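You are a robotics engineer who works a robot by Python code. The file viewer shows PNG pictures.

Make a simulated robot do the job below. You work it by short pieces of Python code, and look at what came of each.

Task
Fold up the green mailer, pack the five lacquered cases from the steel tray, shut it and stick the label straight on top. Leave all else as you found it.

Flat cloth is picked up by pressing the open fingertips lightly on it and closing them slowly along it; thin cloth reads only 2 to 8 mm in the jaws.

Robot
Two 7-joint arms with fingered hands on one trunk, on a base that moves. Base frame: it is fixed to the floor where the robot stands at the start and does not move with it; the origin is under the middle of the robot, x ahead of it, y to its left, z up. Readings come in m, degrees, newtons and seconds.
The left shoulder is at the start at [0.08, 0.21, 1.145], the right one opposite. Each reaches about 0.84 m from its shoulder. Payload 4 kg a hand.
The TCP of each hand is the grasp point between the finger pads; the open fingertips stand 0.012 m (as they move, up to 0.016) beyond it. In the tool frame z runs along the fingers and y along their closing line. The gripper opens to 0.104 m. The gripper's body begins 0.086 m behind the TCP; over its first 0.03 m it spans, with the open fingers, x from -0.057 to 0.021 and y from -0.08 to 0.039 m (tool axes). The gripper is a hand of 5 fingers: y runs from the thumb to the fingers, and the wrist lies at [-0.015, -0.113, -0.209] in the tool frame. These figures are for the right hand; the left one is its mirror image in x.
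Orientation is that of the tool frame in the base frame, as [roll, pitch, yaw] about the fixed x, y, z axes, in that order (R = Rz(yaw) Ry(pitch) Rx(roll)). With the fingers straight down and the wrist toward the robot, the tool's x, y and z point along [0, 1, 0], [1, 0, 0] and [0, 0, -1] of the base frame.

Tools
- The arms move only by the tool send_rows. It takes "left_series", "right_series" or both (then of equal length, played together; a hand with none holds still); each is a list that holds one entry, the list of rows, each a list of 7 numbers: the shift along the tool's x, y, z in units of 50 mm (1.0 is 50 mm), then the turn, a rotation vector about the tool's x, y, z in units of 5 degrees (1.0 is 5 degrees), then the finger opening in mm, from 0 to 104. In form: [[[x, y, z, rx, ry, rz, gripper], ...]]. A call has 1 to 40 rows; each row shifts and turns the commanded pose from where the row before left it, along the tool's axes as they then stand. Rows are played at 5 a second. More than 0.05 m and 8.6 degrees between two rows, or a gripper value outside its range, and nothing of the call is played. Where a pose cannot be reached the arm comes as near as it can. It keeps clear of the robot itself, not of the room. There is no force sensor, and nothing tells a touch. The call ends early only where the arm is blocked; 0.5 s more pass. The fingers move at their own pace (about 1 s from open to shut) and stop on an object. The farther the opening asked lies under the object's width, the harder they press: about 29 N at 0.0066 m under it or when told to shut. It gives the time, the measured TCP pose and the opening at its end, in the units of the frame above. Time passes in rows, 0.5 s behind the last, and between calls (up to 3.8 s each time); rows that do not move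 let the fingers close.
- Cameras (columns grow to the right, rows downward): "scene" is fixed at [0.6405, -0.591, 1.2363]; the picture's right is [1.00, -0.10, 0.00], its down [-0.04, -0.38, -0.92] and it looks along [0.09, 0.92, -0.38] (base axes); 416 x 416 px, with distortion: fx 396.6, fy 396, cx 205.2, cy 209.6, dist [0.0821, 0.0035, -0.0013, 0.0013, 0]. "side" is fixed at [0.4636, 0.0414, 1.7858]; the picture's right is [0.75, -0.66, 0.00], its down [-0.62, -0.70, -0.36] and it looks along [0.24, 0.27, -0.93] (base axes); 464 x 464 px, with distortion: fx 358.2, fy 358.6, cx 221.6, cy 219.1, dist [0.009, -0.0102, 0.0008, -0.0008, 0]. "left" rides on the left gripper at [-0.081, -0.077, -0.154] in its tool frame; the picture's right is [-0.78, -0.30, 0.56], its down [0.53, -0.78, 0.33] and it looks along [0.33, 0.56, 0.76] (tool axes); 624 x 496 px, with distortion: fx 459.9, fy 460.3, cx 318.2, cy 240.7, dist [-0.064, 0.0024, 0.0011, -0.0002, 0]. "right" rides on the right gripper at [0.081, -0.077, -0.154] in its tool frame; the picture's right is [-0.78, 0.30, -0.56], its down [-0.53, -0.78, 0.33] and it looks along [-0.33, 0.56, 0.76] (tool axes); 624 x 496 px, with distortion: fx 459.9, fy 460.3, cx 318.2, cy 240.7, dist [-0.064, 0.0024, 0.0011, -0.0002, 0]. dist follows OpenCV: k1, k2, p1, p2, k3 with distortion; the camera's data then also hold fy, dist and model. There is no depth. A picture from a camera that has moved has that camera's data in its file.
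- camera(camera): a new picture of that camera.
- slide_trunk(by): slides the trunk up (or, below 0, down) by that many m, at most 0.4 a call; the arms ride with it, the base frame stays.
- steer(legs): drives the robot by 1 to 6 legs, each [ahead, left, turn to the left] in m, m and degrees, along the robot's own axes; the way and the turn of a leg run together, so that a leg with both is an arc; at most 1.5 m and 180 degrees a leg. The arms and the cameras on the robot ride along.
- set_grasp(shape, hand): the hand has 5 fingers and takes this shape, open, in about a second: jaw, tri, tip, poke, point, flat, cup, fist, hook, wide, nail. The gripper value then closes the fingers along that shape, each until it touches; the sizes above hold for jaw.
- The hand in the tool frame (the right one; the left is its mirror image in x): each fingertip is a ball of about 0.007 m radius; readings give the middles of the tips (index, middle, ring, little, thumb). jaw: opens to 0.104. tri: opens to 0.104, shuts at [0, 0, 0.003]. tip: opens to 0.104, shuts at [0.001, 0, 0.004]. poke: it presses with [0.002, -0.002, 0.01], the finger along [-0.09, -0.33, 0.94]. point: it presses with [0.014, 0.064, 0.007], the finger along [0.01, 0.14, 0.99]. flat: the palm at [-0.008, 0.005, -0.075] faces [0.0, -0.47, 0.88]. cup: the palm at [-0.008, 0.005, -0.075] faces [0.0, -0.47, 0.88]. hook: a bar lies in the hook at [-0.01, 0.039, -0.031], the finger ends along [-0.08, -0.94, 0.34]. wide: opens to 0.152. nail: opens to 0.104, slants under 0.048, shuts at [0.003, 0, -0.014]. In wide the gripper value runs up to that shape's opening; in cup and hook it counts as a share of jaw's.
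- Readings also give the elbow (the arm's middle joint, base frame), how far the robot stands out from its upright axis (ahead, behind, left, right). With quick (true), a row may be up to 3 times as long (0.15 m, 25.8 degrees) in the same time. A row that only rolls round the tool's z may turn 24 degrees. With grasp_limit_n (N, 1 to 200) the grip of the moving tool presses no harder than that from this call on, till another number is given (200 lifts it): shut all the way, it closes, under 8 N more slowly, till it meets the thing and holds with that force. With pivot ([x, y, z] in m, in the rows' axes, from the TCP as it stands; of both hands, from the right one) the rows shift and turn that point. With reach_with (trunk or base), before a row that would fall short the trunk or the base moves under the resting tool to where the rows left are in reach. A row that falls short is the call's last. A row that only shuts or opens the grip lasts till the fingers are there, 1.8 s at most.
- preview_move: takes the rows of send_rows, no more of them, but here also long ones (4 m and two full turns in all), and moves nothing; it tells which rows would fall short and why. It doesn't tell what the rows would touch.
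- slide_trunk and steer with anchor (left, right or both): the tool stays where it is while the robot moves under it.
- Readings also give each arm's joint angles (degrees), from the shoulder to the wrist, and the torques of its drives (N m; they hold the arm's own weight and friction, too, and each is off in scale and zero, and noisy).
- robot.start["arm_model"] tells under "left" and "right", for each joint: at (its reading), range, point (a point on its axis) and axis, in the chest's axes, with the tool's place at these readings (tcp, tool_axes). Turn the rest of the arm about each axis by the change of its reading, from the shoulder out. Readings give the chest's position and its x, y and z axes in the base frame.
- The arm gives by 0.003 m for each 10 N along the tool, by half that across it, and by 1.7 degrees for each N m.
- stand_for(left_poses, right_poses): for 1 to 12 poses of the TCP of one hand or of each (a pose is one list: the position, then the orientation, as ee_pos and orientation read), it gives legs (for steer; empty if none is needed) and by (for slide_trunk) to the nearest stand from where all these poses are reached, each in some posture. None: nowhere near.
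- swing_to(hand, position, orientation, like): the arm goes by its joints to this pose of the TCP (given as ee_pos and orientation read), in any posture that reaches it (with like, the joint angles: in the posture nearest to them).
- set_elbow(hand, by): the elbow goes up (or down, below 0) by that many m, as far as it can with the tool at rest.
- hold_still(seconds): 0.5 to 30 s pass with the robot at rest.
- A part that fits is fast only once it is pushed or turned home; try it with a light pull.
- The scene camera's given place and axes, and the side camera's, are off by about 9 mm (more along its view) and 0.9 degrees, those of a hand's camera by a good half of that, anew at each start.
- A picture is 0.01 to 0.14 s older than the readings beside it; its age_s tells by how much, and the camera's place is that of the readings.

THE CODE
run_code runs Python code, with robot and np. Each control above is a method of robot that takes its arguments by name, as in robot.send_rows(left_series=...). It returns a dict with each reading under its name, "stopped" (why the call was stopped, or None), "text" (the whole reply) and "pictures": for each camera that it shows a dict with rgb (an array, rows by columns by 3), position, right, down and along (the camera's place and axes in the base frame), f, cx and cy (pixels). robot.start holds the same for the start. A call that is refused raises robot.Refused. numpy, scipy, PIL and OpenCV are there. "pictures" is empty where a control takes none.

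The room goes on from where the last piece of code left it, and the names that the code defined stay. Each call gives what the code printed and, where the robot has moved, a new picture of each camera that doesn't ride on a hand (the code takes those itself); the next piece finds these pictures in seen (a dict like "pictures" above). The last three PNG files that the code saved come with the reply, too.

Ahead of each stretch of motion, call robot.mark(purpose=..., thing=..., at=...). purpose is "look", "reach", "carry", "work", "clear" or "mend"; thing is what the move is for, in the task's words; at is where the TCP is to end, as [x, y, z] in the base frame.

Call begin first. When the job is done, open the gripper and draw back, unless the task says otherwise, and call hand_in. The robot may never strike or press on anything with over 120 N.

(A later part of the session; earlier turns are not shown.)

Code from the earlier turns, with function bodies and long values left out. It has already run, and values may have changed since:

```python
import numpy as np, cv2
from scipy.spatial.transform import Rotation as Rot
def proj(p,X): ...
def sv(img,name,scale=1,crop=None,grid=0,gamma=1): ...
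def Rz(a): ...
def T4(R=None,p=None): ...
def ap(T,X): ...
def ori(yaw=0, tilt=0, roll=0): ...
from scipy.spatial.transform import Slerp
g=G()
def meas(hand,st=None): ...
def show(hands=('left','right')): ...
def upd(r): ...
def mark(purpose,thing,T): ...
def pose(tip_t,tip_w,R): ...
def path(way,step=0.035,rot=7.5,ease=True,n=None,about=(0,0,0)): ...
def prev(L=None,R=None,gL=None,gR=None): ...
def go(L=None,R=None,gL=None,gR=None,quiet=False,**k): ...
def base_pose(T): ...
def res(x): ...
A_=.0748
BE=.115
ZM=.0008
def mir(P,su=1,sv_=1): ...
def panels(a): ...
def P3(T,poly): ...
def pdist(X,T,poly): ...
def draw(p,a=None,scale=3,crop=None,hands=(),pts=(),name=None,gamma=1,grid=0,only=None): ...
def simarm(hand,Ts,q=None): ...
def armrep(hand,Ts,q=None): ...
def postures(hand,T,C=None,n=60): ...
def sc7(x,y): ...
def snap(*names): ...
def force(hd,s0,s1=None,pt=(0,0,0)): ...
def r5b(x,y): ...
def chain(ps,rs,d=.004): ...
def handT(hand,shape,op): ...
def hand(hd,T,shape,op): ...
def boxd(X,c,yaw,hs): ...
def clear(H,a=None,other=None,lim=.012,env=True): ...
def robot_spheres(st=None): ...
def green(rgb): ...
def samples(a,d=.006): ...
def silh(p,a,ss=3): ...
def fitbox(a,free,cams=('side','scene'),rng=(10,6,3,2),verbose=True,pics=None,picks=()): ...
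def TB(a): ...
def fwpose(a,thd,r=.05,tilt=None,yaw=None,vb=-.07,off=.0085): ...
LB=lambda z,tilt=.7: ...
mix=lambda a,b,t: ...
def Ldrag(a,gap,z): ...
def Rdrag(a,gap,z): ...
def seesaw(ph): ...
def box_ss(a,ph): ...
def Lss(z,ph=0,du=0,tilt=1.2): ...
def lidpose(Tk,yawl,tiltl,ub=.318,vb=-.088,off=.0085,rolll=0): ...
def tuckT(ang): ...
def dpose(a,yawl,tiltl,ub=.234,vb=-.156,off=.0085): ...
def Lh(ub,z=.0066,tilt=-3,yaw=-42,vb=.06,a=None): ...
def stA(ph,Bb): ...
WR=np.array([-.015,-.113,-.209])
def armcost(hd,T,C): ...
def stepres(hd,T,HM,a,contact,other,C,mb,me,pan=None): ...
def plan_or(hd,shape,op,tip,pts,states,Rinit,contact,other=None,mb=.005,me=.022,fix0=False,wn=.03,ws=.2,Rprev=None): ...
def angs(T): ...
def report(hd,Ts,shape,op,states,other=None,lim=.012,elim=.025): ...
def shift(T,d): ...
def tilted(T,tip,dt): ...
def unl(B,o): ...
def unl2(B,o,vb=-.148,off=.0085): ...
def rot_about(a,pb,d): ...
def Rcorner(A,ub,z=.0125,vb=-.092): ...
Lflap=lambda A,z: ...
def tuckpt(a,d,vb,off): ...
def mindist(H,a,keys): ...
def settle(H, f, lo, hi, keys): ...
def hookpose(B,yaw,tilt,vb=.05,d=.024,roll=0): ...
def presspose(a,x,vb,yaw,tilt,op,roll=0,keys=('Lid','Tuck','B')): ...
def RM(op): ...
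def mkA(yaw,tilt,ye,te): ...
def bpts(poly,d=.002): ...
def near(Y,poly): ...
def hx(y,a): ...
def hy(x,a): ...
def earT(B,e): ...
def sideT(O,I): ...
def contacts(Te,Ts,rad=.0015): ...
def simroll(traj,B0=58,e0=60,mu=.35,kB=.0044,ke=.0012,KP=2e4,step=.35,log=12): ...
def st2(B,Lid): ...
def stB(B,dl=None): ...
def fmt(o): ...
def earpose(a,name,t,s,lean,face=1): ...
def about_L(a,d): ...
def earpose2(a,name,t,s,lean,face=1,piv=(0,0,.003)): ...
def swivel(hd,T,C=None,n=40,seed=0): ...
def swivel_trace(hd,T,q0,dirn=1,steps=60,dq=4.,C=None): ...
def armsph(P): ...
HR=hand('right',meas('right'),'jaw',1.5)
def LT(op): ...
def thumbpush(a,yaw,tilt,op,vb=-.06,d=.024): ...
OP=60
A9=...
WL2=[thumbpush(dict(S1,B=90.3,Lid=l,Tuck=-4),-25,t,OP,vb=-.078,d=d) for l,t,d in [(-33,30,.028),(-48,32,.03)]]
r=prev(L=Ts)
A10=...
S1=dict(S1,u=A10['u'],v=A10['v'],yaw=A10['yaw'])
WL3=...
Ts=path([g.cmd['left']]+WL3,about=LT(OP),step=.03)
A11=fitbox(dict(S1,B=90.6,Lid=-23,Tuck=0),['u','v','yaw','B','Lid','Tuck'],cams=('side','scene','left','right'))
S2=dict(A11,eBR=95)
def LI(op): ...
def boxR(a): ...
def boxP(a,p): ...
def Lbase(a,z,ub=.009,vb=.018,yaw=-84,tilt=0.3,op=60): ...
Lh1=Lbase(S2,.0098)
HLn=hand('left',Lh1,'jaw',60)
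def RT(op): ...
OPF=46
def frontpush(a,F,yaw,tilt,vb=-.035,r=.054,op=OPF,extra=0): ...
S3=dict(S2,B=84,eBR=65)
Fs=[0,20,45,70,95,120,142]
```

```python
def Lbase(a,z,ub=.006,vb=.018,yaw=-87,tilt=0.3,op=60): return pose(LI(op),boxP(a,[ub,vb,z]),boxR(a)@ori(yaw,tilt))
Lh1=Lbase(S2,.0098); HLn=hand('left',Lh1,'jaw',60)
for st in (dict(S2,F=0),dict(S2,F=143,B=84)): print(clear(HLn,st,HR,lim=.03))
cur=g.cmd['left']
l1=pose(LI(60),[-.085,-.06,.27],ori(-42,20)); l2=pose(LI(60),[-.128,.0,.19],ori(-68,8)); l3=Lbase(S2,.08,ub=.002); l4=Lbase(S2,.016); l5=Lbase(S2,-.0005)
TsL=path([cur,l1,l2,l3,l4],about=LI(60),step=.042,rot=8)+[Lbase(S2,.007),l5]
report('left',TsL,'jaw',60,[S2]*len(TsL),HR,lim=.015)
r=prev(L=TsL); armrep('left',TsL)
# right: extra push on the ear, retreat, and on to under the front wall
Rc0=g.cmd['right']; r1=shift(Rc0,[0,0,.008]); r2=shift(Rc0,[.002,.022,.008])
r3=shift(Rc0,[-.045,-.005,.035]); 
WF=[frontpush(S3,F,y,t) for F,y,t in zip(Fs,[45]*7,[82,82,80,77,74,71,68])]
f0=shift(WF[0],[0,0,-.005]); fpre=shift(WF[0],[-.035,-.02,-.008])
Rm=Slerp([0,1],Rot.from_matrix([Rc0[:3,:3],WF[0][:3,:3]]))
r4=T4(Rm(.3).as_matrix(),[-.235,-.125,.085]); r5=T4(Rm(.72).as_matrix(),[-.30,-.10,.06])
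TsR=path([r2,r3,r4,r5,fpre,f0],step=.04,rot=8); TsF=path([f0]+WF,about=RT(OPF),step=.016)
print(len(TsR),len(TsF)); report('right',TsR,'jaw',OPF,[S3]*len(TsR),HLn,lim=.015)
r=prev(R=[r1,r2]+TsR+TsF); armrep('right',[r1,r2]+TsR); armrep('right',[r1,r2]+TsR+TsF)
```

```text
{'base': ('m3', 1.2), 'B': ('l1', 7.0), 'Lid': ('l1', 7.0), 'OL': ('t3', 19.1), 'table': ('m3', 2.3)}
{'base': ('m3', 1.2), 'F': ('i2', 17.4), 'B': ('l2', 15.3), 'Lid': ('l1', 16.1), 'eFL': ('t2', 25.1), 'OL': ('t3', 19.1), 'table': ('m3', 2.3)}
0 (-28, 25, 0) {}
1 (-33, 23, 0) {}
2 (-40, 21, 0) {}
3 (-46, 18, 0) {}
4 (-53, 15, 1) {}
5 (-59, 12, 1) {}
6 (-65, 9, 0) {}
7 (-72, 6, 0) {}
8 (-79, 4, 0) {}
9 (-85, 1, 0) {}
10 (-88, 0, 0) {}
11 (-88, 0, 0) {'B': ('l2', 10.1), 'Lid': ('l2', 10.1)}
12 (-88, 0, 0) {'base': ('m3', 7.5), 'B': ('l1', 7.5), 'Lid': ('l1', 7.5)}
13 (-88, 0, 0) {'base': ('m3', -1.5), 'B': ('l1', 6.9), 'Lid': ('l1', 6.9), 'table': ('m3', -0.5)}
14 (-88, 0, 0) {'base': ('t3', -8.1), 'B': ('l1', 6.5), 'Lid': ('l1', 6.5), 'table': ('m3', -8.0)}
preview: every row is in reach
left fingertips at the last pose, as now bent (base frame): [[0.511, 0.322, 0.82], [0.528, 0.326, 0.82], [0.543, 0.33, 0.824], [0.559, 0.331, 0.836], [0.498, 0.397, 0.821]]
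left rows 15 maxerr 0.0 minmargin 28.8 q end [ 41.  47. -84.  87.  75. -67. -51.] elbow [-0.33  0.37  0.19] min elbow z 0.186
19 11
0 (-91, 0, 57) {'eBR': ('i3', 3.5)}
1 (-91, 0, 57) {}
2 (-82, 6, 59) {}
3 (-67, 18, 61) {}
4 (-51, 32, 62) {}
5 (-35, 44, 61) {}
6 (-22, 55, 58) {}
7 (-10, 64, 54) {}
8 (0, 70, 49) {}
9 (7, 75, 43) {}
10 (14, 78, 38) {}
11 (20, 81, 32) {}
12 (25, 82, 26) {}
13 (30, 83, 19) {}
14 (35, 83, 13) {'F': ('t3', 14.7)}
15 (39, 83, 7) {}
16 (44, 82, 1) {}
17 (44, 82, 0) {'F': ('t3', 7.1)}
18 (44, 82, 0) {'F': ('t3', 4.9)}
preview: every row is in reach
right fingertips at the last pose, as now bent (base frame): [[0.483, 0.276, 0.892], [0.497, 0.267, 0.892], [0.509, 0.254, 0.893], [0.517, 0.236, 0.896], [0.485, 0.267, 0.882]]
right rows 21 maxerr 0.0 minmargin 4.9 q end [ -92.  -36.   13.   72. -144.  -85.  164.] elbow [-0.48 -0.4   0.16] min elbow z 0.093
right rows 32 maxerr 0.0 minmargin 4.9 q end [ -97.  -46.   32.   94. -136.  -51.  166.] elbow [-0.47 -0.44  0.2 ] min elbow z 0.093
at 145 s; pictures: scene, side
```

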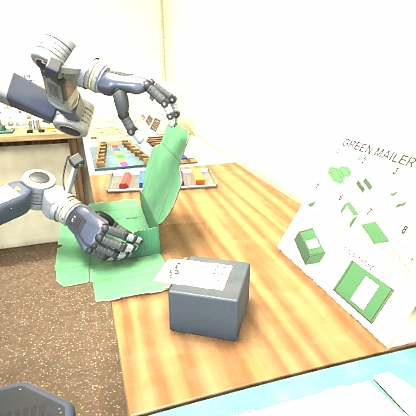

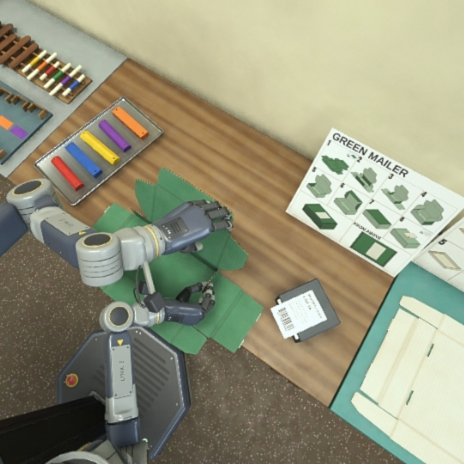

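```python
r1=shift(Rc0,[0,.004,.009]); r15=shift(Rc0,[.001,.018,.01]); r2=shift(Rc0,[.003,.03,.01])
print(clear(hand('right',r2,'jaw',20),dict(S2,eBR=115),HLn,lim=.02))
N=len(TsL); Rs_=[Rc0]*N+[r1,r15,r2]; gR_=[0]*N+[20,20,20]
r=prev(L=TsL,R=Rs_,gR=gR_)
if 'short' not in r['text']:
    mark('reach','floor of the green mailer',TsL[-1]); s0=g.st
    go(L=TsL,quiet=True)
    mark('work','back right ear of the green mailer',r2)
    go(R=[r1,r15,r2],gR=20,quiet=True); show()
    snap('right','side','scene','left')
    A12=fitbox(dict(S2,eBR=112),['u','v','yaw','B','Lid','eBR'],cams=('side','scene','left','right'))
    draw(g.pics['scene'],A12,4,(20,50,280,320),name='a.png',gamma=1.4)
    sv(np.hstack([np.array(draw(g.pics[c],A12,1)) for c in ('left','right')]),'c.png')
```

```text
{'base': ('l3', 8.3), 'eBR': ('i3', -2.6), 'OR': ('l3', 14.1), 'table': ('l3', 9.4)}
preview: every row is in reach
left fingertips at the last pose, as now bent (base frame): [[0.511, 0.322, 0.82], [0.528, 0.326, 0.82], [0.543, 0.33, 0.824], [0.559, 0.331, 0.836], [0.498, 0.397, 0.821]]
right fingertips at the last pose, as now bent (base frame): [[0.558, 0.224, 0.871], [0.549, 0.222, 0.856], [0.536, 0.221, 0.844], [0.518, 0.218, 0.837], [0.55, 0.235, 0.867]]
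t 150.2 stopped None chest [-0.562  0.003  0.393]
left tcp [-0.1321  0.0422  0.0127] err [-1.9  0.4  9.4] [ 0.4 -0.3 -0.1] gap 0.0622 q [40.4, 44.8, -80.1, 88.2, 71.7, -70.5, -50.1] elbow [-0.333  0.362  0.179]
   tips [[-0.137, 0.004, 0.0087], [-0.1193, 0.0054, 0.0091], [-0.1036, 0.0063, 0.0131], [-0.0887, 0.0036, 0.0249], [-0.1335, 0.0806, 0.0078]]
   tool tips [[-0.0062, 0.038, 0.0039], [0.0115, 0.0372, 0.0036], [0.0272, 0.0369, -0.0003], [0.0421, 0.04, -0.012], [-0.0001, -0.0384, 0.005]] tau [-1.43, 4.31, -1.98, -1.06, -1.28, -0.14, -0.22]
right tcp [-0.119  -0.0982  0.046 ] err [ 0.4 -1.   0.3] [ 0.1 -0.3 -0. ] gap 0.019 q [10.0, 4.8, -65.3, 94.0, -60.7, -99.6, 156.9] elbow [-0.466 -0.23   0.094]
   tips [[-0.1127, -0.1151, 0.0489], [-0.1218, -0.1153, 0.0346], [-0.1334, -0.1161, 0.0232], [-0.1525, -0.1168, 0.0157], [-0.1154, -0.0802, 0.0444]]
   tool tips [[0.006, 0.0169, 0.0039], [-0.011, 0.0172, 0.0039], [-0.0268, 0.0181, 0.0002], [-0.0434, 0.019, -0.0119], [0.0005, -0.018, 0.0038]] tau [0.32, 4.59, -0.37, 5.49, -1.18, 0.34, -0.3]
fit {'u': (-141.8, 0.2), 'v': (-13.9, 0.2), 'yaw': (-0.9, 0.1), 'B': (77.7, 0.3), 'Lid': (-22.7, 0.5), 'eBR': (114.3, 0.8)} [('side', 250, 0.93), ('scene', 173, 0.98), ('left', 24, 0.84), ('right', 74, 0.9)]
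at 150 s; pictures: scene, side, a.png, c.png
```

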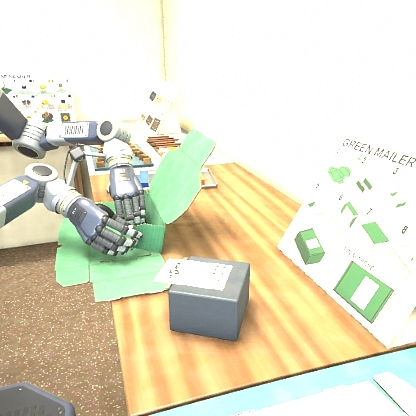

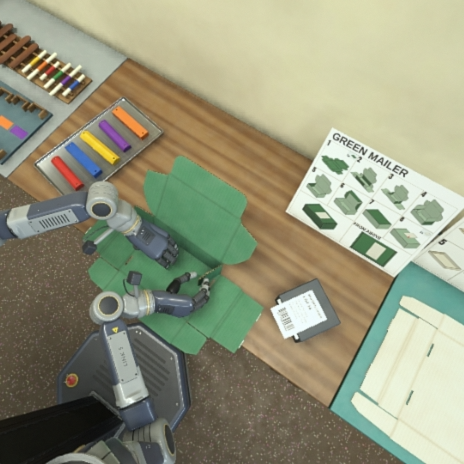

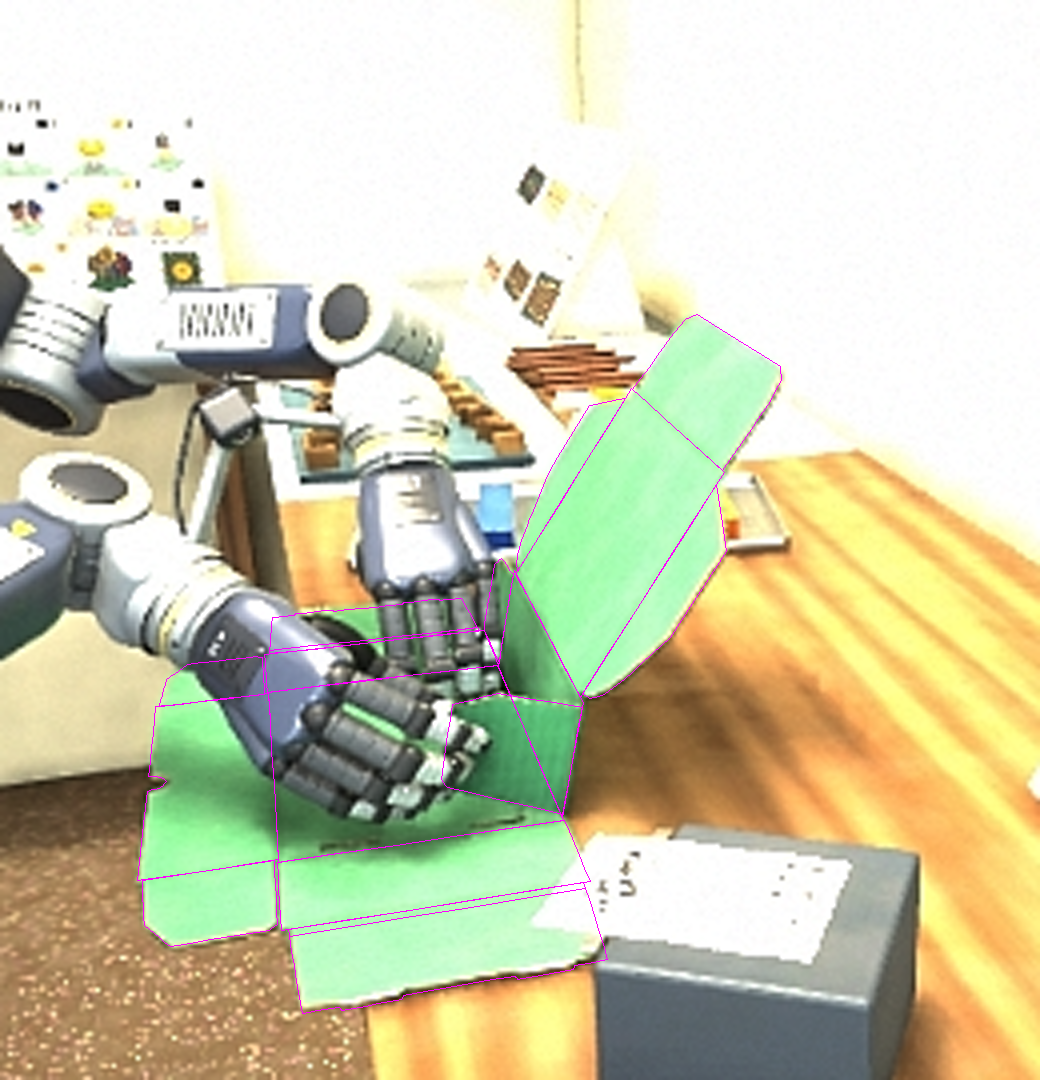

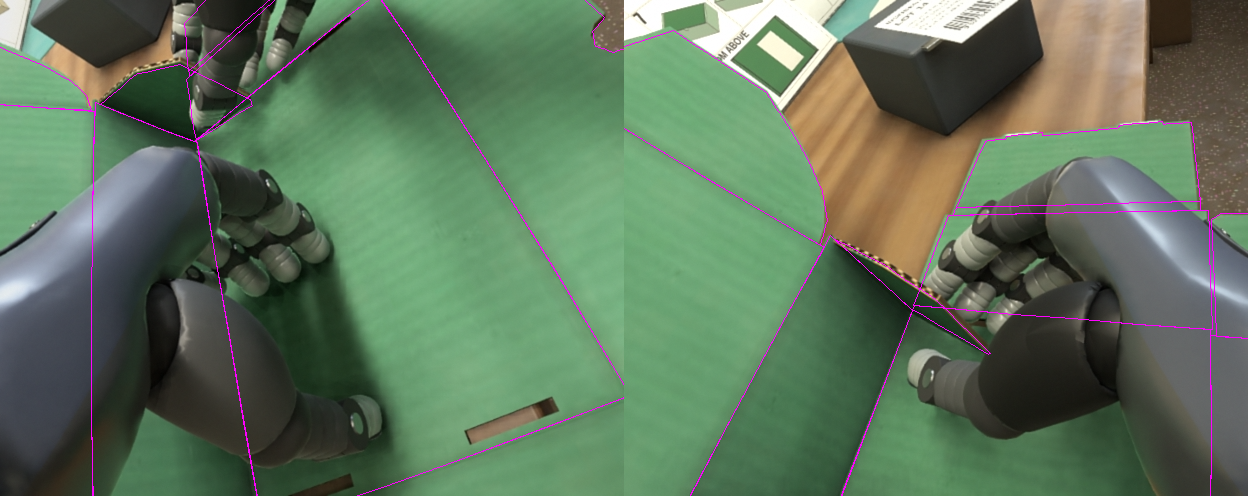

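```python
S3=dict(A12,B=82,eBR=68)
WF=[frontpush(S3,F,y,t) for F,y,t in zip(Fs,[45]*7,[82,82,80,77,74,71,68])]
f0=shift(WF[0],[0,0,-.005]); fpre=shift(WF[0],[-.04,-.02,-.01])
r3=shift(Rc0,[-.04,-.008,.03]); r4=T4(Rm(.3).as_matrix(),[-.24,-.125,.085]); r5=T4(Rm(.72).as_matrix(),[-.31,-.10,.06])
TsR=path([g.cmd['right'],r3,r4,r5,fpre,f0],step=.04,rot=8.2); TsF=path([f0]+WF,about=RT(OPF),step=.016)
ops=list(np.interp(np.arange(len(TsR)),[0,4],[24,OPF]))
print(len(TsR)); report('right',TsR[2:],'jaw',ops[2:],[S3]*len(TsR),HLn,lim=.012)
r=prev(R=TsR+TsF)
if 'short' not in r['text']:
    mark('reach','front wall of the green mailer',f0)
    go(R=TsR,gR=ops)
    snap('right','side','scene','left')
    A13=fitbox(S3,['u','v','yaw','B','Lid','eBR'],cams=('side','scene','left'))
    draw(g.pics['scene'],A13,4,(0,100,260,320),name='a.png',gamma=1.4)
    sv(np.hstack([np.array(draw(g.pics[c],A13,1)) for c in ('left','right')]),'c.png')
```

```text
19
0 (-82, 6, 59) {}
1 (-67, 18, 61) {}
2 (-51, 32, 62) {}
3 (-35, 45, 60) {}
4 (-21, 56, 58) {}
5 (-10, 64, 53) {}
6 (0, 70, 49) {}
7 (8, 75, 43) {}
8 (15, 78, 37) {}
9 (20, 81, 31) {}
10 (26, 82, 25) {}
11 (31, 83, 19) {}
12 (35, 83, 12) {}
13 (40, 83, 6) {}
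14 (44, 82, 0) {}
15 (44, 82, 0) {'F': ('t3', 8.0)}
16 (44, 82, 0) {'F': ('t3', 4.9)}
preview: every row is in reach
right fingertips at the last pose, as now bent (base frame): [[0.486, 0.279, 0.905], [0.5, 0.27, 0.905], [0.512, 0.259, 0.908], [0.52, 0.241, 0.913], [0.484, 0.264, 0.873]]
t 154.9 stopped None chest [-0.561  0.003  0.392]
right tcp [-0.2686 -0.0481  0.0188] err [ 1.3 -2.4  0.6] [ 0.1 -0.   0.4] gap 0.0436 q [-95.3, -36.4, 13.4, 71.5, -141.4, -86.4, 163.2] elbow [-0.469 -0.402  0.166]
   tips [[-0.2668, -0.0388, 0.0475], [-0.2554, -0.05, 0.048], [-0.2465, -0.0646, 0.0484], [-0.2435, -0.0845, 0.0522], [-0.2687, -0.0498, -0.0117]]
   tool tips [[0.0054, 0.0295, 0.0038], [-0.0106, 0.0301, 0.004], [-0.0272, 0.0299, 0.0001], [-0.0435, 0.0321, -0.0121], [-0.0012, -0.0304, 0.003]] tau [0.28, -2.01, 0.95, 5.27, -0.39, -0.87, -0.19]
fit {'u': (-142.5, 0.2), 'v': (-13.7, 0.2), 'yaw': (-0.8, 0.1), 'B': (72.7, 0.3), 'Lid': (-22.7, 0.4), 'eBR': (65.7, 2.0)} [('side', 254, 0.95), ('scene', 175, 1.0), ('left', 23, 0.56)]
at 155 s; pictures: scene, side, a.png, c.png
```

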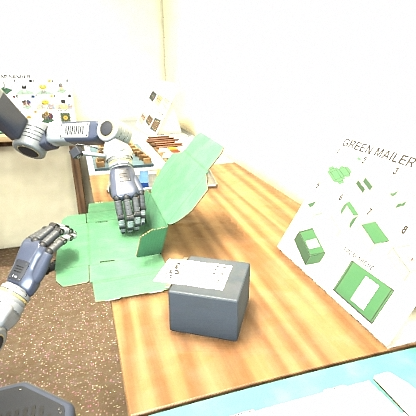

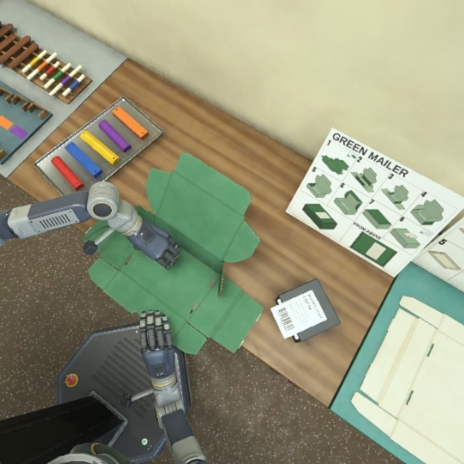

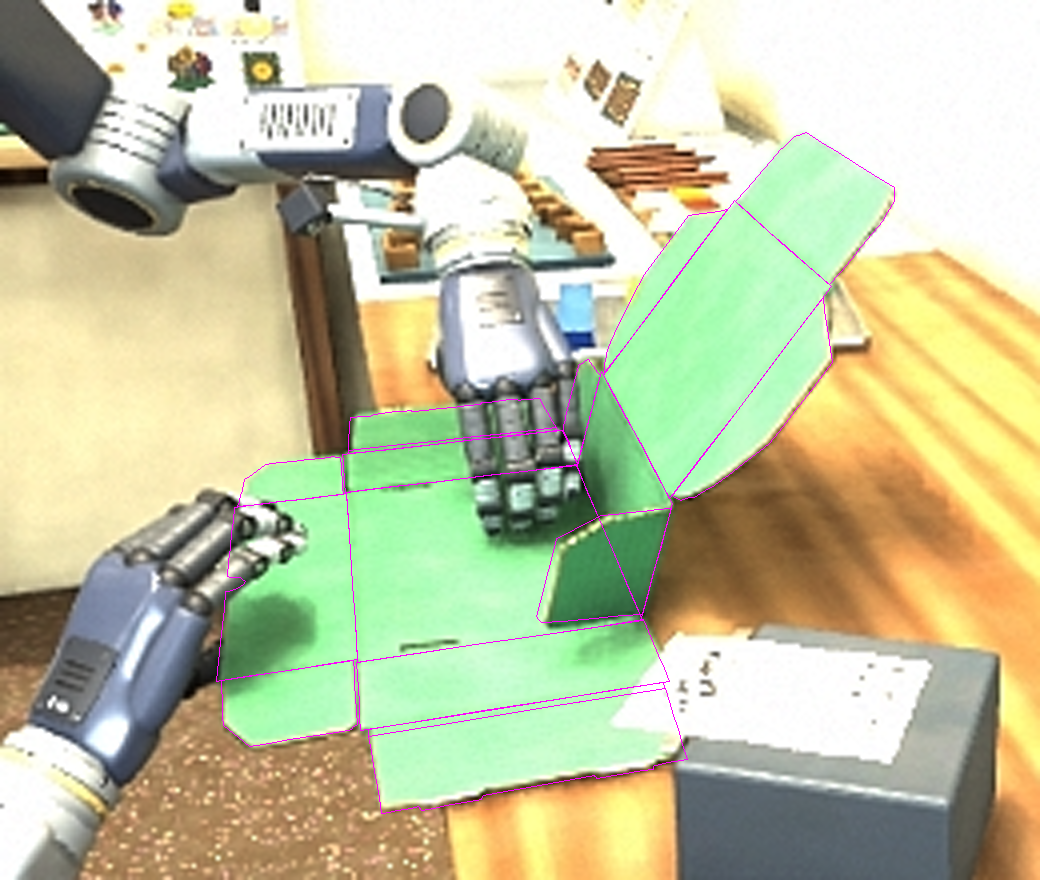

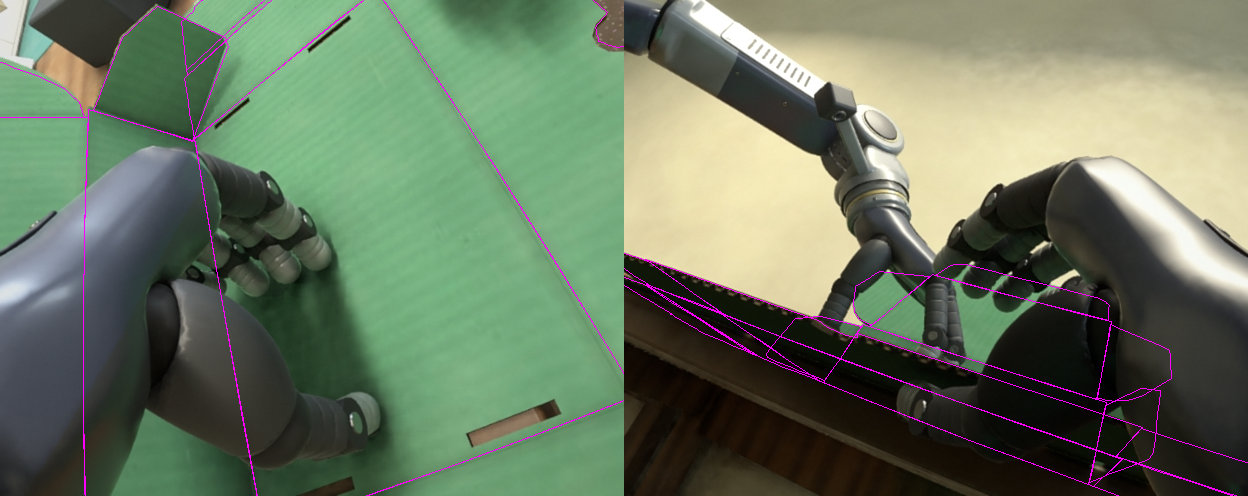

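```python
S3=dict(A13)
WF=[frontpush(S3,F,45,t) for F,t in zip([0,20,45,70,95,120,138],[82,82,80,77,74,71,68])]
TsF=path([g.cmd['right']]+WF,about=RT(OPF),step=.015); print(len(TsF))
r=prev(R=TsF)
if 'short' not in r['text']:
    mark('work','front wall of the green mailer',TsF[-1]); s0=g.st
    go(R=TsF,quiet=True); show()
    snap('right','side','scene','left')
    A14=fitbox(dict(S3,F=137),['u','v','yaw','B','F'],cams=('side','scene','left'))
    draw(g.pics['scene'],A14,4,(0,100,260,320),name='a.png',gamma=1.4)
    draw(g.pics['side'],A14,4,(70,150,290,370),name='b.png')
    sv(np.hstack([np.array(draw(g.pics[c],A14,1)) for c in ('left','right')]),'c.png')
```

```text
12
preview: every row is in reach
right fingertips at the last pose, as now bent (base frame): [[0.485, 0.283, 0.92], [0.5, 0.274, 0.92], [0.511, 0.262, 0.921], [0.519, 0.244, 0.928], [0.479, 0.259, 0.863]]
t 158.0 stopped None chest [-0.562  0.002  0.395]
left tcp [-0.1299  0.0403  0.0139] err [ 0.3 -1.5 10.6] [ 0.5 -0.3  0. ] gap 0.0573 q [40.1, 44.9, -80.1, 88.1, 71.6, -70.3, -49.9] elbow [-0.334  0.363  0.183]
   tips [[-0.1343, 0.0072, 0.0108], [-0.1175, 0.0042, 0.0105], [-0.1014, 0.0044, 0.0142], [-0.0864, 0.0018, 0.026], [-0.1312, 0.0768, 0.0108]]
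   tool tips [[-0.0056, 0.0329, 0.003], [0.011, 0.0365, 0.0033], [0.0272, 0.0369, -0.0003], [0.0421, 0.04, -0.012], [0.0, -0.0365, 0.0032]] tau [-0.33, 3.77, -2.0, -1.14, -1.04, -0.69, -0.22]
right tcp [-0.1753 -0.0404  0.077 ] err [0.9 1.3 4.5] [ 0.6 -0.3  0.1] gap 0.0436 q [-101.5, -49.3, 31.0, 94.8, -130.2, -54.4, 163.0] elbow [-0.444 -0.444  0.213]
   tips [[-0.1688, -0.0266, 0.1031], [-0.1573, -0.0377, 0.1035], [-0.1484, -0.0522, 0.1047], [-0.1445, -0.0712, 0.1111], [-0.18, -0.0467, 0.0503]]
   tool tips [[0.0054, 0.0295, 0.0038], [-0.0106, 0.0301, 0.004], [-0.0272, 0.0299, 0.0001], [-0.0435, 0.0321, -0.0121], [-0.0014, -0.0277, 0.0025]] tau [0.63, -5.22, 2.36, 3.43, 0.21, -0.31, -0.36]
fit {'u': (-140.9, 0.1), 'v': (-14.1, 0.2), 'yaw': (-0.2, 0.0), 'B': (72.7, 0.1), 'F': (90.5, 0.2)} [('side', 344, 0.6), ('scene', 229, 0.9), ('left', 63, 0.9)]
at 158 s; pictures: scene, side, a.png, b.png, c.png
```

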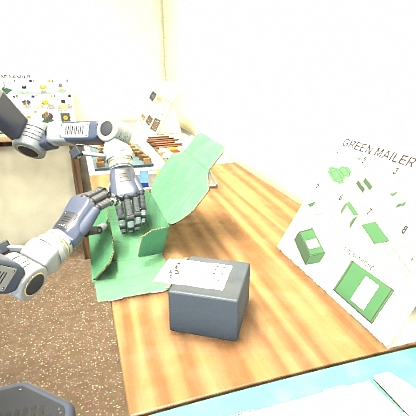

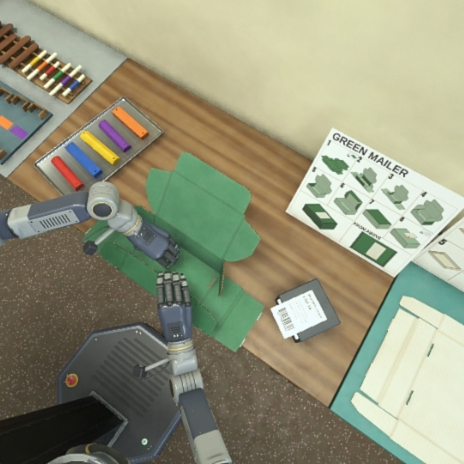

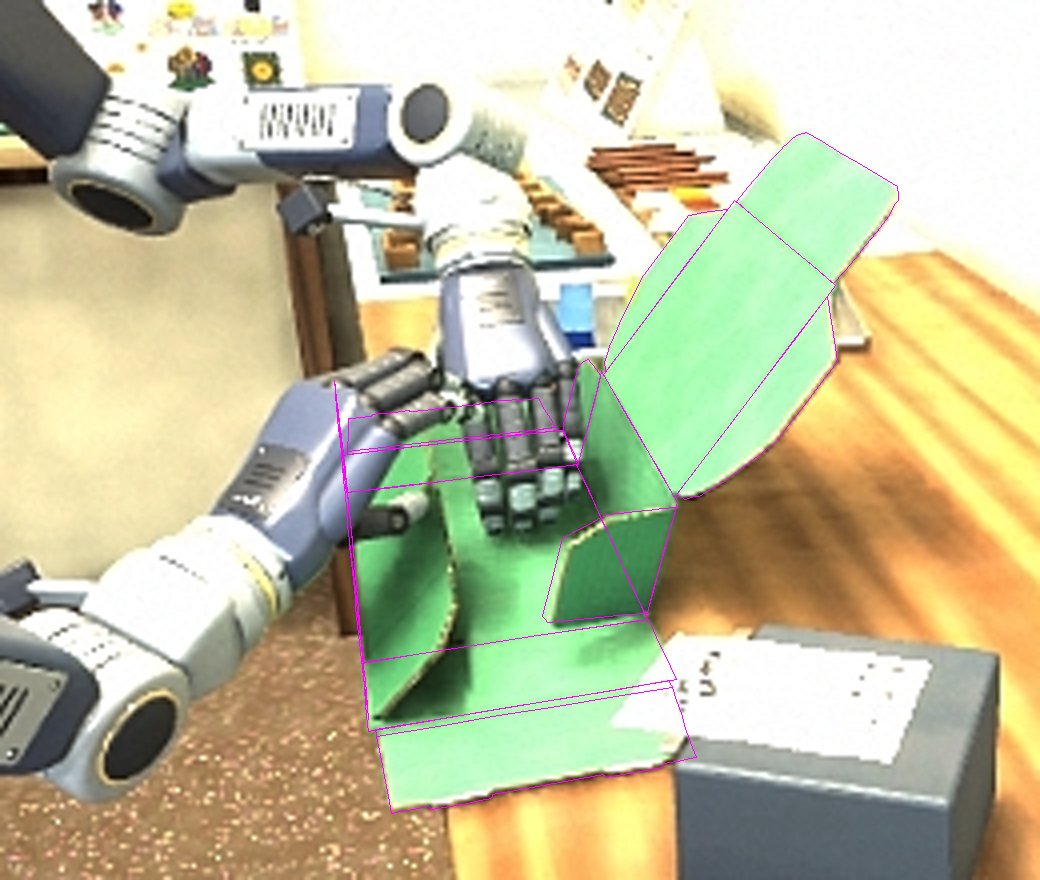

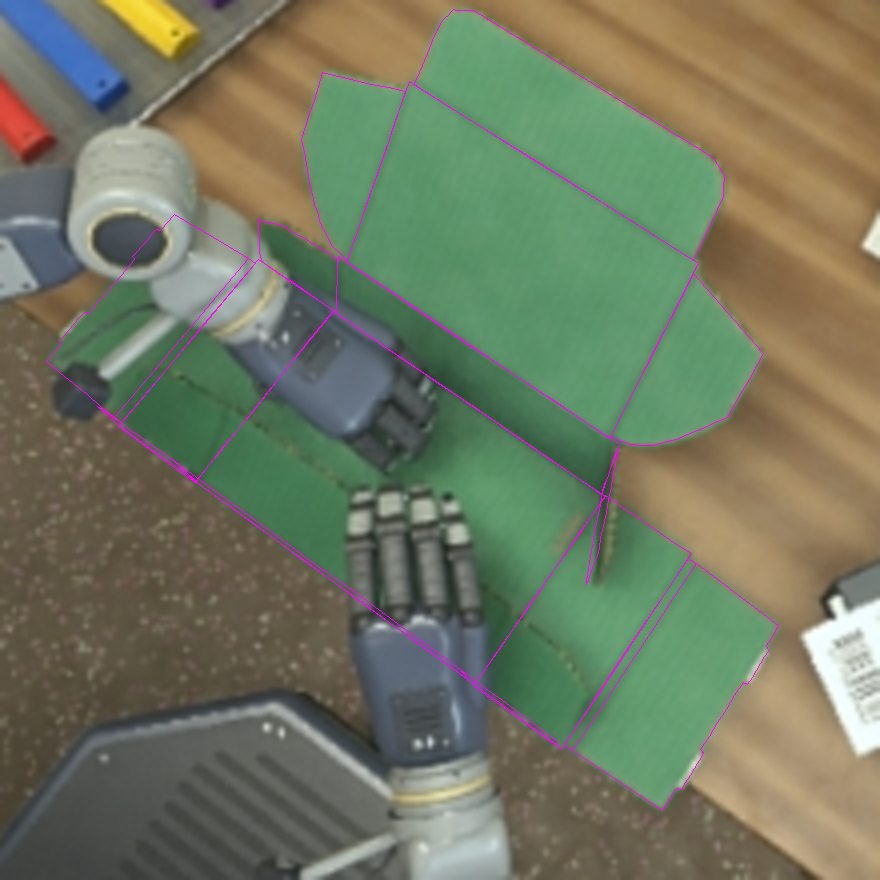

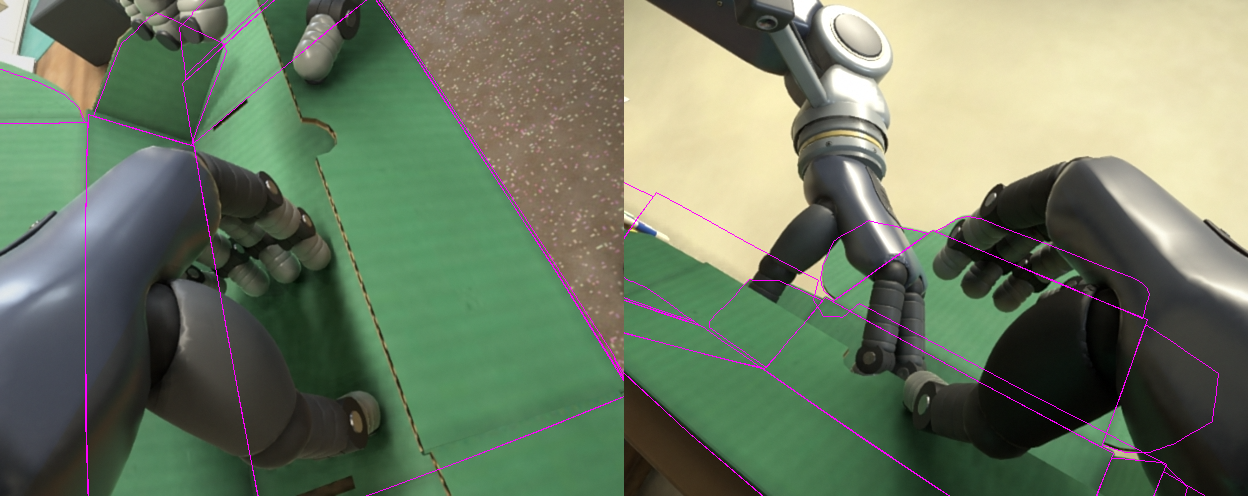

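```python
def edgefit(a,key,cam,panel,P0,P1,pix,rng):
    best=[]
    for x in rng:
        b=dict(a); b[key]=x; T=panels(b)[panel][0]; uv=proj(g.pics[cam],ap(T,np.linspace([*P0,ZM],[*P1,ZM],400)))
        best.append(np.sqrt(np.mean([np.min(((uv-p)**2).sum(1)) for p in np.array(pix,float)])))
    i=int(np.argmin(best)); return rng[i],round(best[i],2)
A14=dict(A14,u=-.1415,yaw=-.5,F=133)
print(edgefit(A14,'F','left','F',(-.143,-.115),(-.143,.115),[(352,265),(420,450),(300,115)],np.arange(120,150,.25)))
A14=fitbox(dict(A14,F=133),['u','v','yaw','pitch','z'],cams=('side','scene','left'),rng=(3,2))
Ff=edgefit(A14,'F','left','F',(-.143,-.115),(-.143,.115),[(352,265),(420,450),(300,115)],np.arange(120,150,.25)); print(Ff); A14['F']=Ff[0]
print(clear(hand('right',meas('right'),'jaw',41),A14,lim=.01,env=False))
draw(g.pics['left'],A14,2,name='a.png',gamma=.8)
draw(g.pics['scene'],A14,8,(70,200,190,310),name='b.png',gamma=1.3)
```

```text
(np.float64(144.0), np.float64(1.43))
fit {'u': (-141.2, 0.1), 'v': (-14.4, 0.2), 'yaw': (-0.3, 0.0), 'pitch': (0.1, 0.1), 'z': (1.5, 0.3)} [('side', 282, 0.58), ('scene', 184, 1.02), ('left', 84, 0.49)]
(np.float64(142.0), np.float64(1.97))
{'F': ('t3', 7.6)}
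at 158 s; pictures: a.png, b.png
```

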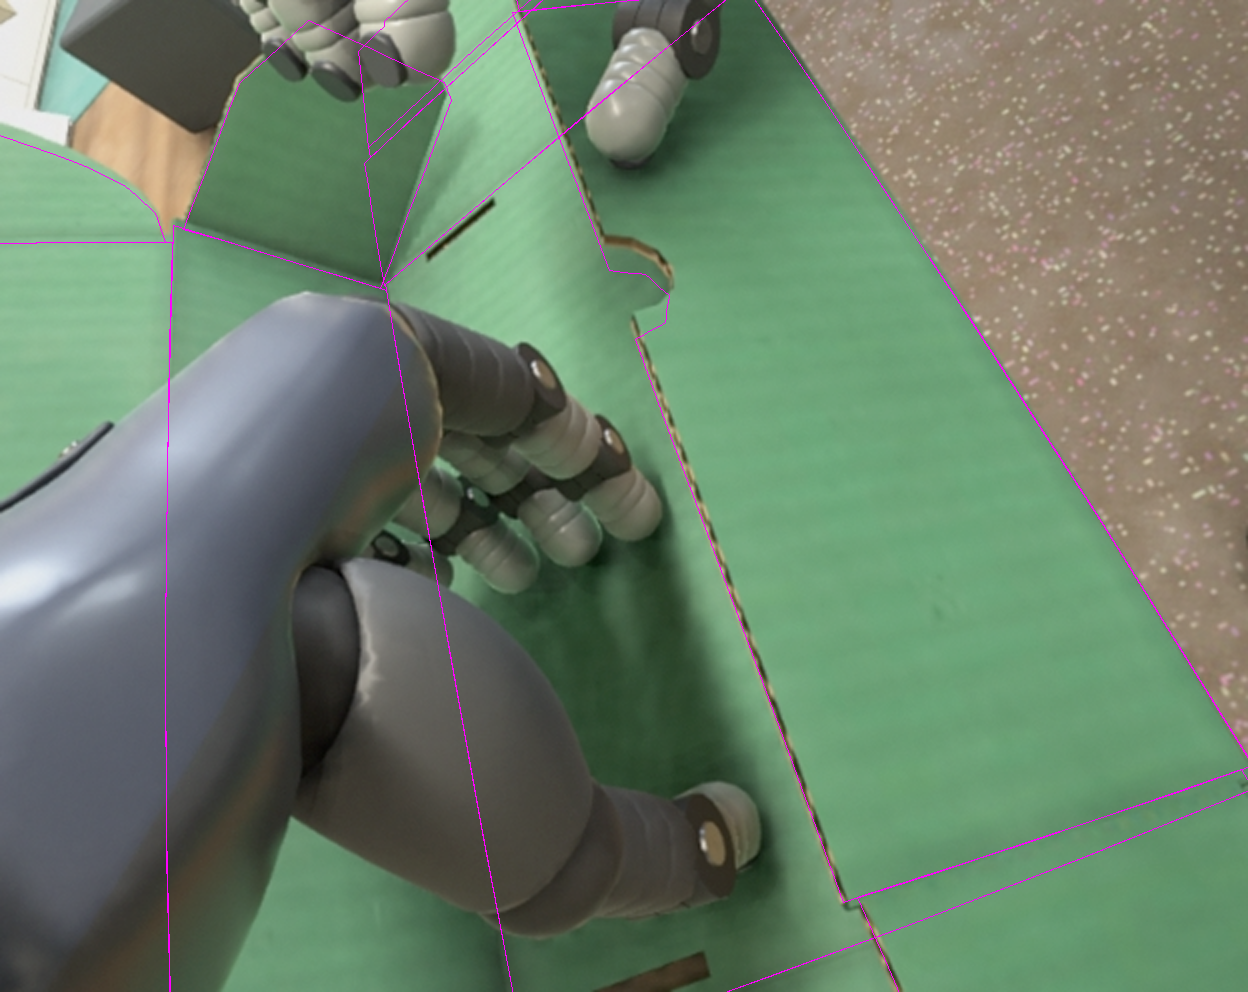

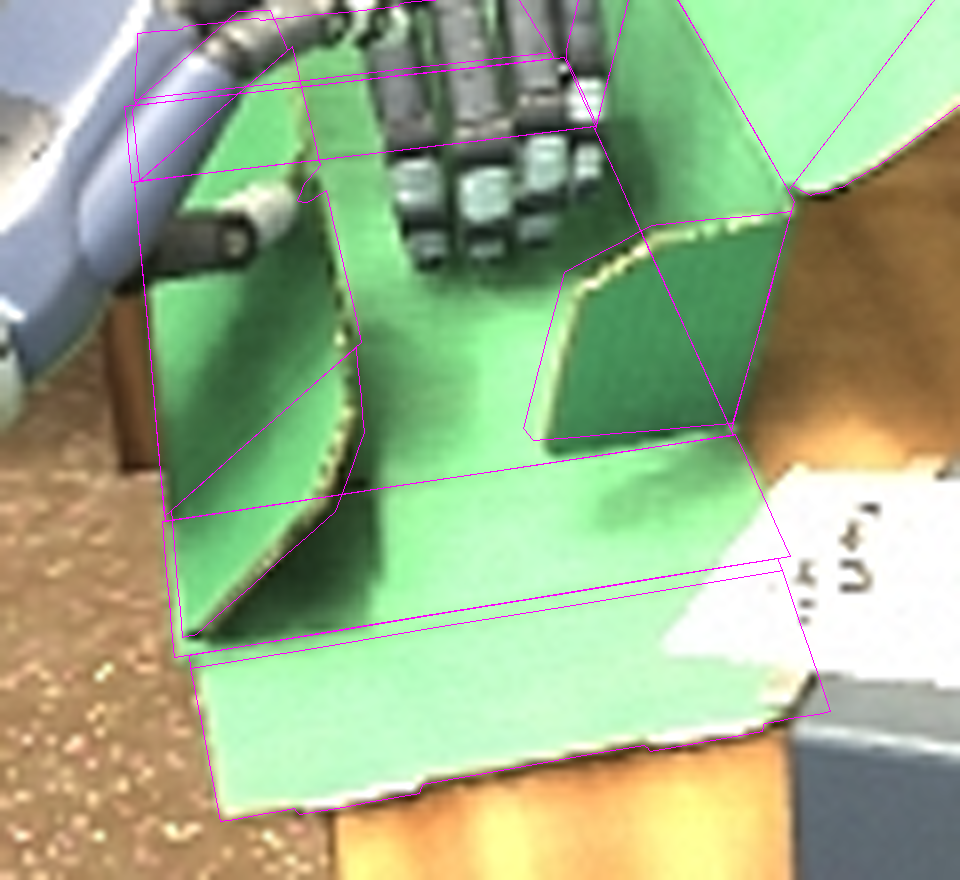

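```python
A14=dict(A14,F=134,z=0,pitch=0)
mark('work','front wall of the green mailer',g.cmd['right'])
go(R=[shift(g.cmd['right'],[-.001,0,-.0035])],quiet=True)
upd(robot.hold_still(seconds=11)); show()
snap('right','side','scene','left')
A15=fitbox(dict(A14,F=136),['u','v','yaw','B'],cams=('side','scene','left'),rng=(3,2))
draw(g.pics['scene'],A15,8,(70,200,190,310),name='b.png',gamma=1.3)
```

```text
t 169.7 stopped None chest [-0.562  0.002  0.395]
left tcp [-0.13    0.0403  0.0139] err [ 0.2 -1.5 10.6] [ 0.5 -0.4 -0.1] gap 0.0573 q [40.2, 44.9, -80.1, 88.1, 71.6, -70.3, -50.0] elbow [-0.334  0.363  0.183]
   tips [[-0.1333, 0.0074, 0.0113], [-0.1177, 0.0042, 0.0105], [-0.1015, 0.0043, 0.0143], [-0.0866, 0.0017, 0.0261], [-0.1312, 0.0768, 0.0108]]
   tool tips [[-0.0045, 0.0328, 0.0025], [0.011, 0.0365, 0.0033], [0.0272, 0.0369, -0.0003], [0.0421, 0.04, -0.012], [0.0, -0.0365, 0.0032]] tau [-0.36, 3.44, -1.99, -0.97, -0.84, -0.7, -0.25]
right tcp [-0.1774 -0.0426  0.0731] err [-0.1 -0.9  4.1] [ 0.4 -0.   0.1] gap 0.0455 q [-101.3, -49.2, 30.4, 94.5, -130.2, -54.7, 162.9] elbow [-0.448 -0.444  0.209]
   tips [[-0.1708, -0.0288, 0.0991], [-0.1593, -0.0399, 0.0995], [-0.1503, -0.0544, 0.1007], [-0.1464, -0.0734, 0.1072], [-0.1844, -0.0496, 0.0434]]
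   tool tips [[0.0054, 0.0295, 0.0038], [-0.0106, 0.0301, 0.004], [-0.0272, 0.0299, 0.0001], [-0.0435, 0.0321, -0.0121], [-0.0003, -0.0312, 0.0018]] tau [1.36, -4.73, 2.7, 3.77, 0.38, -0.36, -0.47]
fit {'u': (-141.0, 0.1), 'v': (-14.2, 0.2), 'yaw': (-0.2, 0.0), 'B': (72.6, 0.1)} [('side', 281, 0.57), ('scene', 181, 0.96), ('left', 84, 0.64)]
at 170 s; pictures: scene, side, b.png
```

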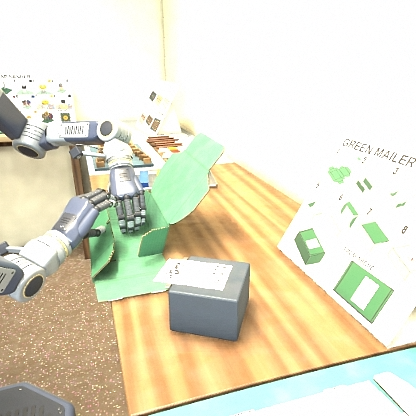

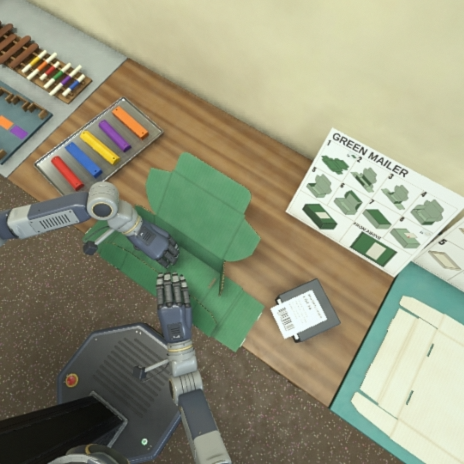

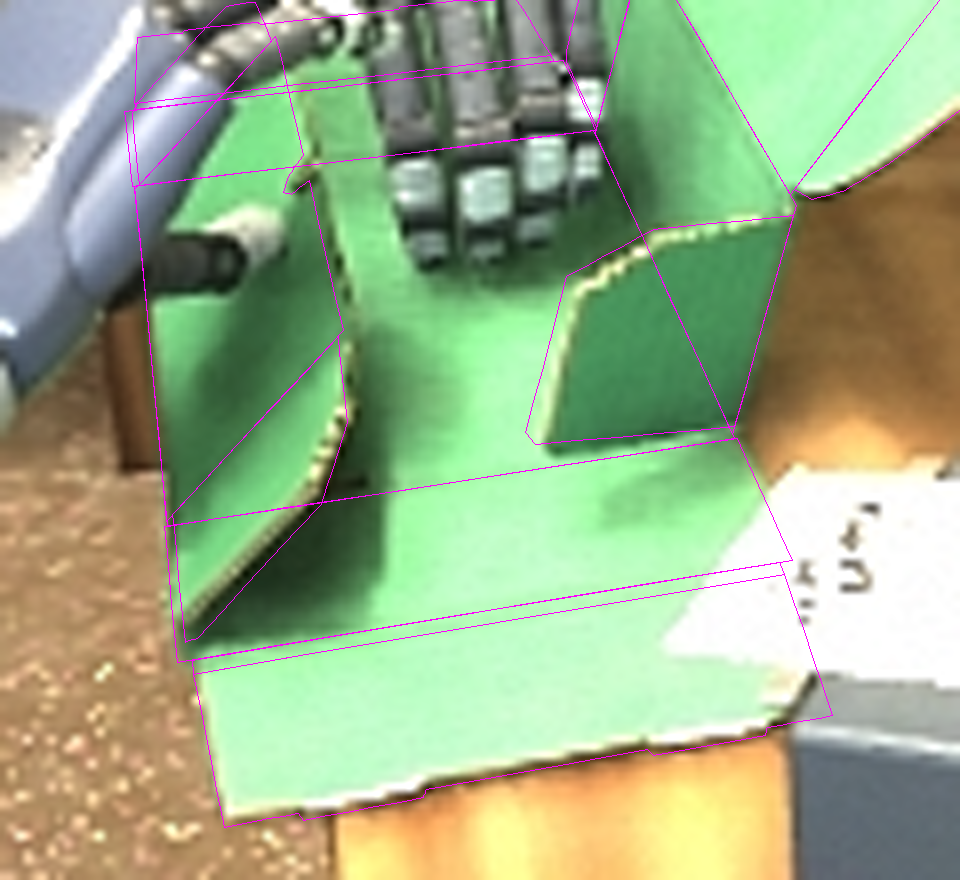

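```python
for B0_,mu_ in [(68,.35),(71,.35),(74,.35),(77,.35),(74,.5),(77,.5)]:
    print(B0_,mu_,fmt(simroll([(0,0),(90,0),(90,180)],B0=B0_,e0=63,mu=mu_,log=20,step=.15)[3:]))
```

```text
68 0.35 60/0:B66,e75,0N 80/0:B65,e84,0N 90/10:B66,e89,0N 90/30:B66,e91,1N 90/50:B67,e94,2N 90/70:B69,e98,5N 90/90:B71,e102,30N 90/110:B77,e93,30N 90/130:B79,e93,5N 90/150:B81,e93,5N 90/170:B83,e93,5N 90/180:B83,e92,4N
71 0.35 60/0:B69,e76,0N 80/0:B68,e85,0N 90/10:B68,e89,1N 90/30:B69,e90,1N 90/50:B70,e92,1N 90/70:B71,e95,4N 90/90:B74,e98,14N 90/110:B77,e93,15N 90/130:B79,e93,4N 90/150:B81,e93,4N 90/170:B83,e93,4N 90/180:B83,e92,3N
74 0.35 60/0:B71,e77,0N 80/0:B70,e85,0N 90/10:B71,e89,1N 90/30:B72,e90,1N 90/50:B72,e91,1N 90/70:B73,e92,2N 90/90:B75,e93,3N 90/110:B77,e93,3N 90/130:B79,e93,3N 90/150:B81,e93,3N 90/170:B83,e92,3N 90/180:B83,e89,2N
77 0.35 60/0:B73,e78,0N 80/0:B73,e85,0N 90/10:B74,e89,1N 90/30:B75,e89,1N 90/50:B75,e90,1N 90/70:B76,e91,1N 90/90:B77,e92,1N 90/110:B78,e93,1N 90/130:B79,e93,2N 90/150:B81,e93,2N 90/170:B83,e89,2N 90/180:B83,e89,1N
74 0.5 60/0:B70,e77,0N 80/0:B69,e85,0N 90/10:B70,e89,1N 90/30:B71,e90,1N 90/50:B71,e91,1N 90/70:B72,e93,4N 90/90:B74,e95,20N 90/110:B75,e95,30N 90/130:B76,e97,30N 90/150:B75,e102,30N 90/170:B78,e104,30N 90/180:B79,e102,30N
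77 0.5 60/0:B72,e78,0N 80/0:B72,e85,0N 90/10:B73,e89,1N 90/30:B73,e90,1N 90/50:B74,e91,1N 90/70:B75,e92,1N 90/90:B76,e93,1N 90/110:B77,e93,10N 90/130:B78,e93,13N 90/150:B80,e93,20N 90/170:B81,e93,22N 90/180:B83,e92,21N
at 170 s; pictures: none, as the robot has not moved
```

```python
S4=dict(A15,F=84,eBR=62)
HLn=hand('left',meas('left'),'jaw',58)
def earpush(a,name,e,yaw,tilt,op,t=.056,s=.023,hd='right',roll=0):
    b=dict(a); b[name]=e; Te,poly=panels(b)[name]; su=1 if name[1]=='B' else -1; sv_=1 if name[2]=='L' else -1
    n=-Te[:3,2]; T=pose(RT(op),ap(Te,[su*(A_+s),sv_*(BE+t),ZM-.0083]),boxR(a)@ori(yaw,tilt,roll)); H0=handT(hd,'jaw',op); k=np.array([x[0]=='t' for x in H0[2]])
    for d in np.arange(.03,-.02,-.0002):
        if (pdist(ap(shift(T,n*d),H0[0][k]),Te,poly)-H0[1][k]).min()<0: break
    return shift(T,n*d)
OPE=58
Es=[0,25,50,75,100,115,128]
WEF=[earpush(dict(S4,F=f),'eFR',e,y,64,OPE) for e,y,f in zip(Es,[45,45,46,48,50,53,56],[88,91,90,87,83,81,80])]
report('right',WEF,'jaw',OPE,[dict(S4,eFR=e,F=f) for e,f in zip(Es,[88,91,90,87,83,81,80])],HLn,lim=.015)
Wb=[frontpush(S4,F,45,t,vb=vb) for F,t,vb in [(120,70,-.035),(98,70,-.04),(76,69,-.055)]]
e0=shift(WEF[0],[-.017,0,0]); em=pose(RT(OPE),boxP(S4,[-.103,-.115,.04]),boxR(S4)@ori(45,66))
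Ts=path([g.cmd['right']]+Wb+[em,e0],about=RT(50),step=.022); ops=list(np.interp(np.arange(len(Ts)),[len(Ts)-6,len(Ts)-2],[OPF,OPE]))
TsE=path([e0]+WEF,about=RT(OPE),step=.018)
print(len(Ts),len(TsE)); r=prev(R=Ts+TsE)
if 'short' not in r['text']:
    mark('reach','front right ear of the green mailer',e0)
    go(R=Ts,gR=ops); snap('right','side','scene','left')
    A16=fitbox(S4,['u','v','yaw','B','F'],cams=('side','scene','left'),rng=(6,4,3,2))
    draw(g.pics['scene'],A16,6,(50,170,210,310),name='b.png',gamma=1.3)
    draw(g.pics['side'],A16,4,(70,150,290,370),name='a.png')
    sv(np.hstack([np.array(draw(g.pics[c],A16,1)) for c in ('left','right')]),'c.png')
```

```text
0 (45, 64, 0) {'eFR': ('t3', -0.1)}
1 (45, 64, 0) {'eFR': ('t3', -0.1)}
2 (46, 64, 0) {'eFR': ('t3', -0.2)}
3 (48, 64, 0) {'eFR': ('t3', -0.1)}
4 (50, 64, 0) {'eFR': ('t3', -0.1)}
5 (53, 64, 0) {'eFR': ('t3', -0.0)}
6 (56, 64, 0) {'F': ('t0', 13.9), 'eFR': ('t3', -0.1)}
11 10
preview: right hand would fall short: row 10, 12, 17, 19, 20 (row 10: joint 2, 7 at its end (1 is at the shoulder); short by 0.013 m and 1.0 degrees; another posture of the arm reaches the last pose; with reach_with the robot looks for a place from which the rows are in reach)
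right fingertips at the last pose, as now bent (base frame): [[0.506, 0.241, 0.913], [0.522, 0.235, 0.913], [0.536, 0.226, 0.914], [0.547, 0.211, 0.921], [0.502, 0.213, 0.858]]
at 170 s; pictures: scene, side
```

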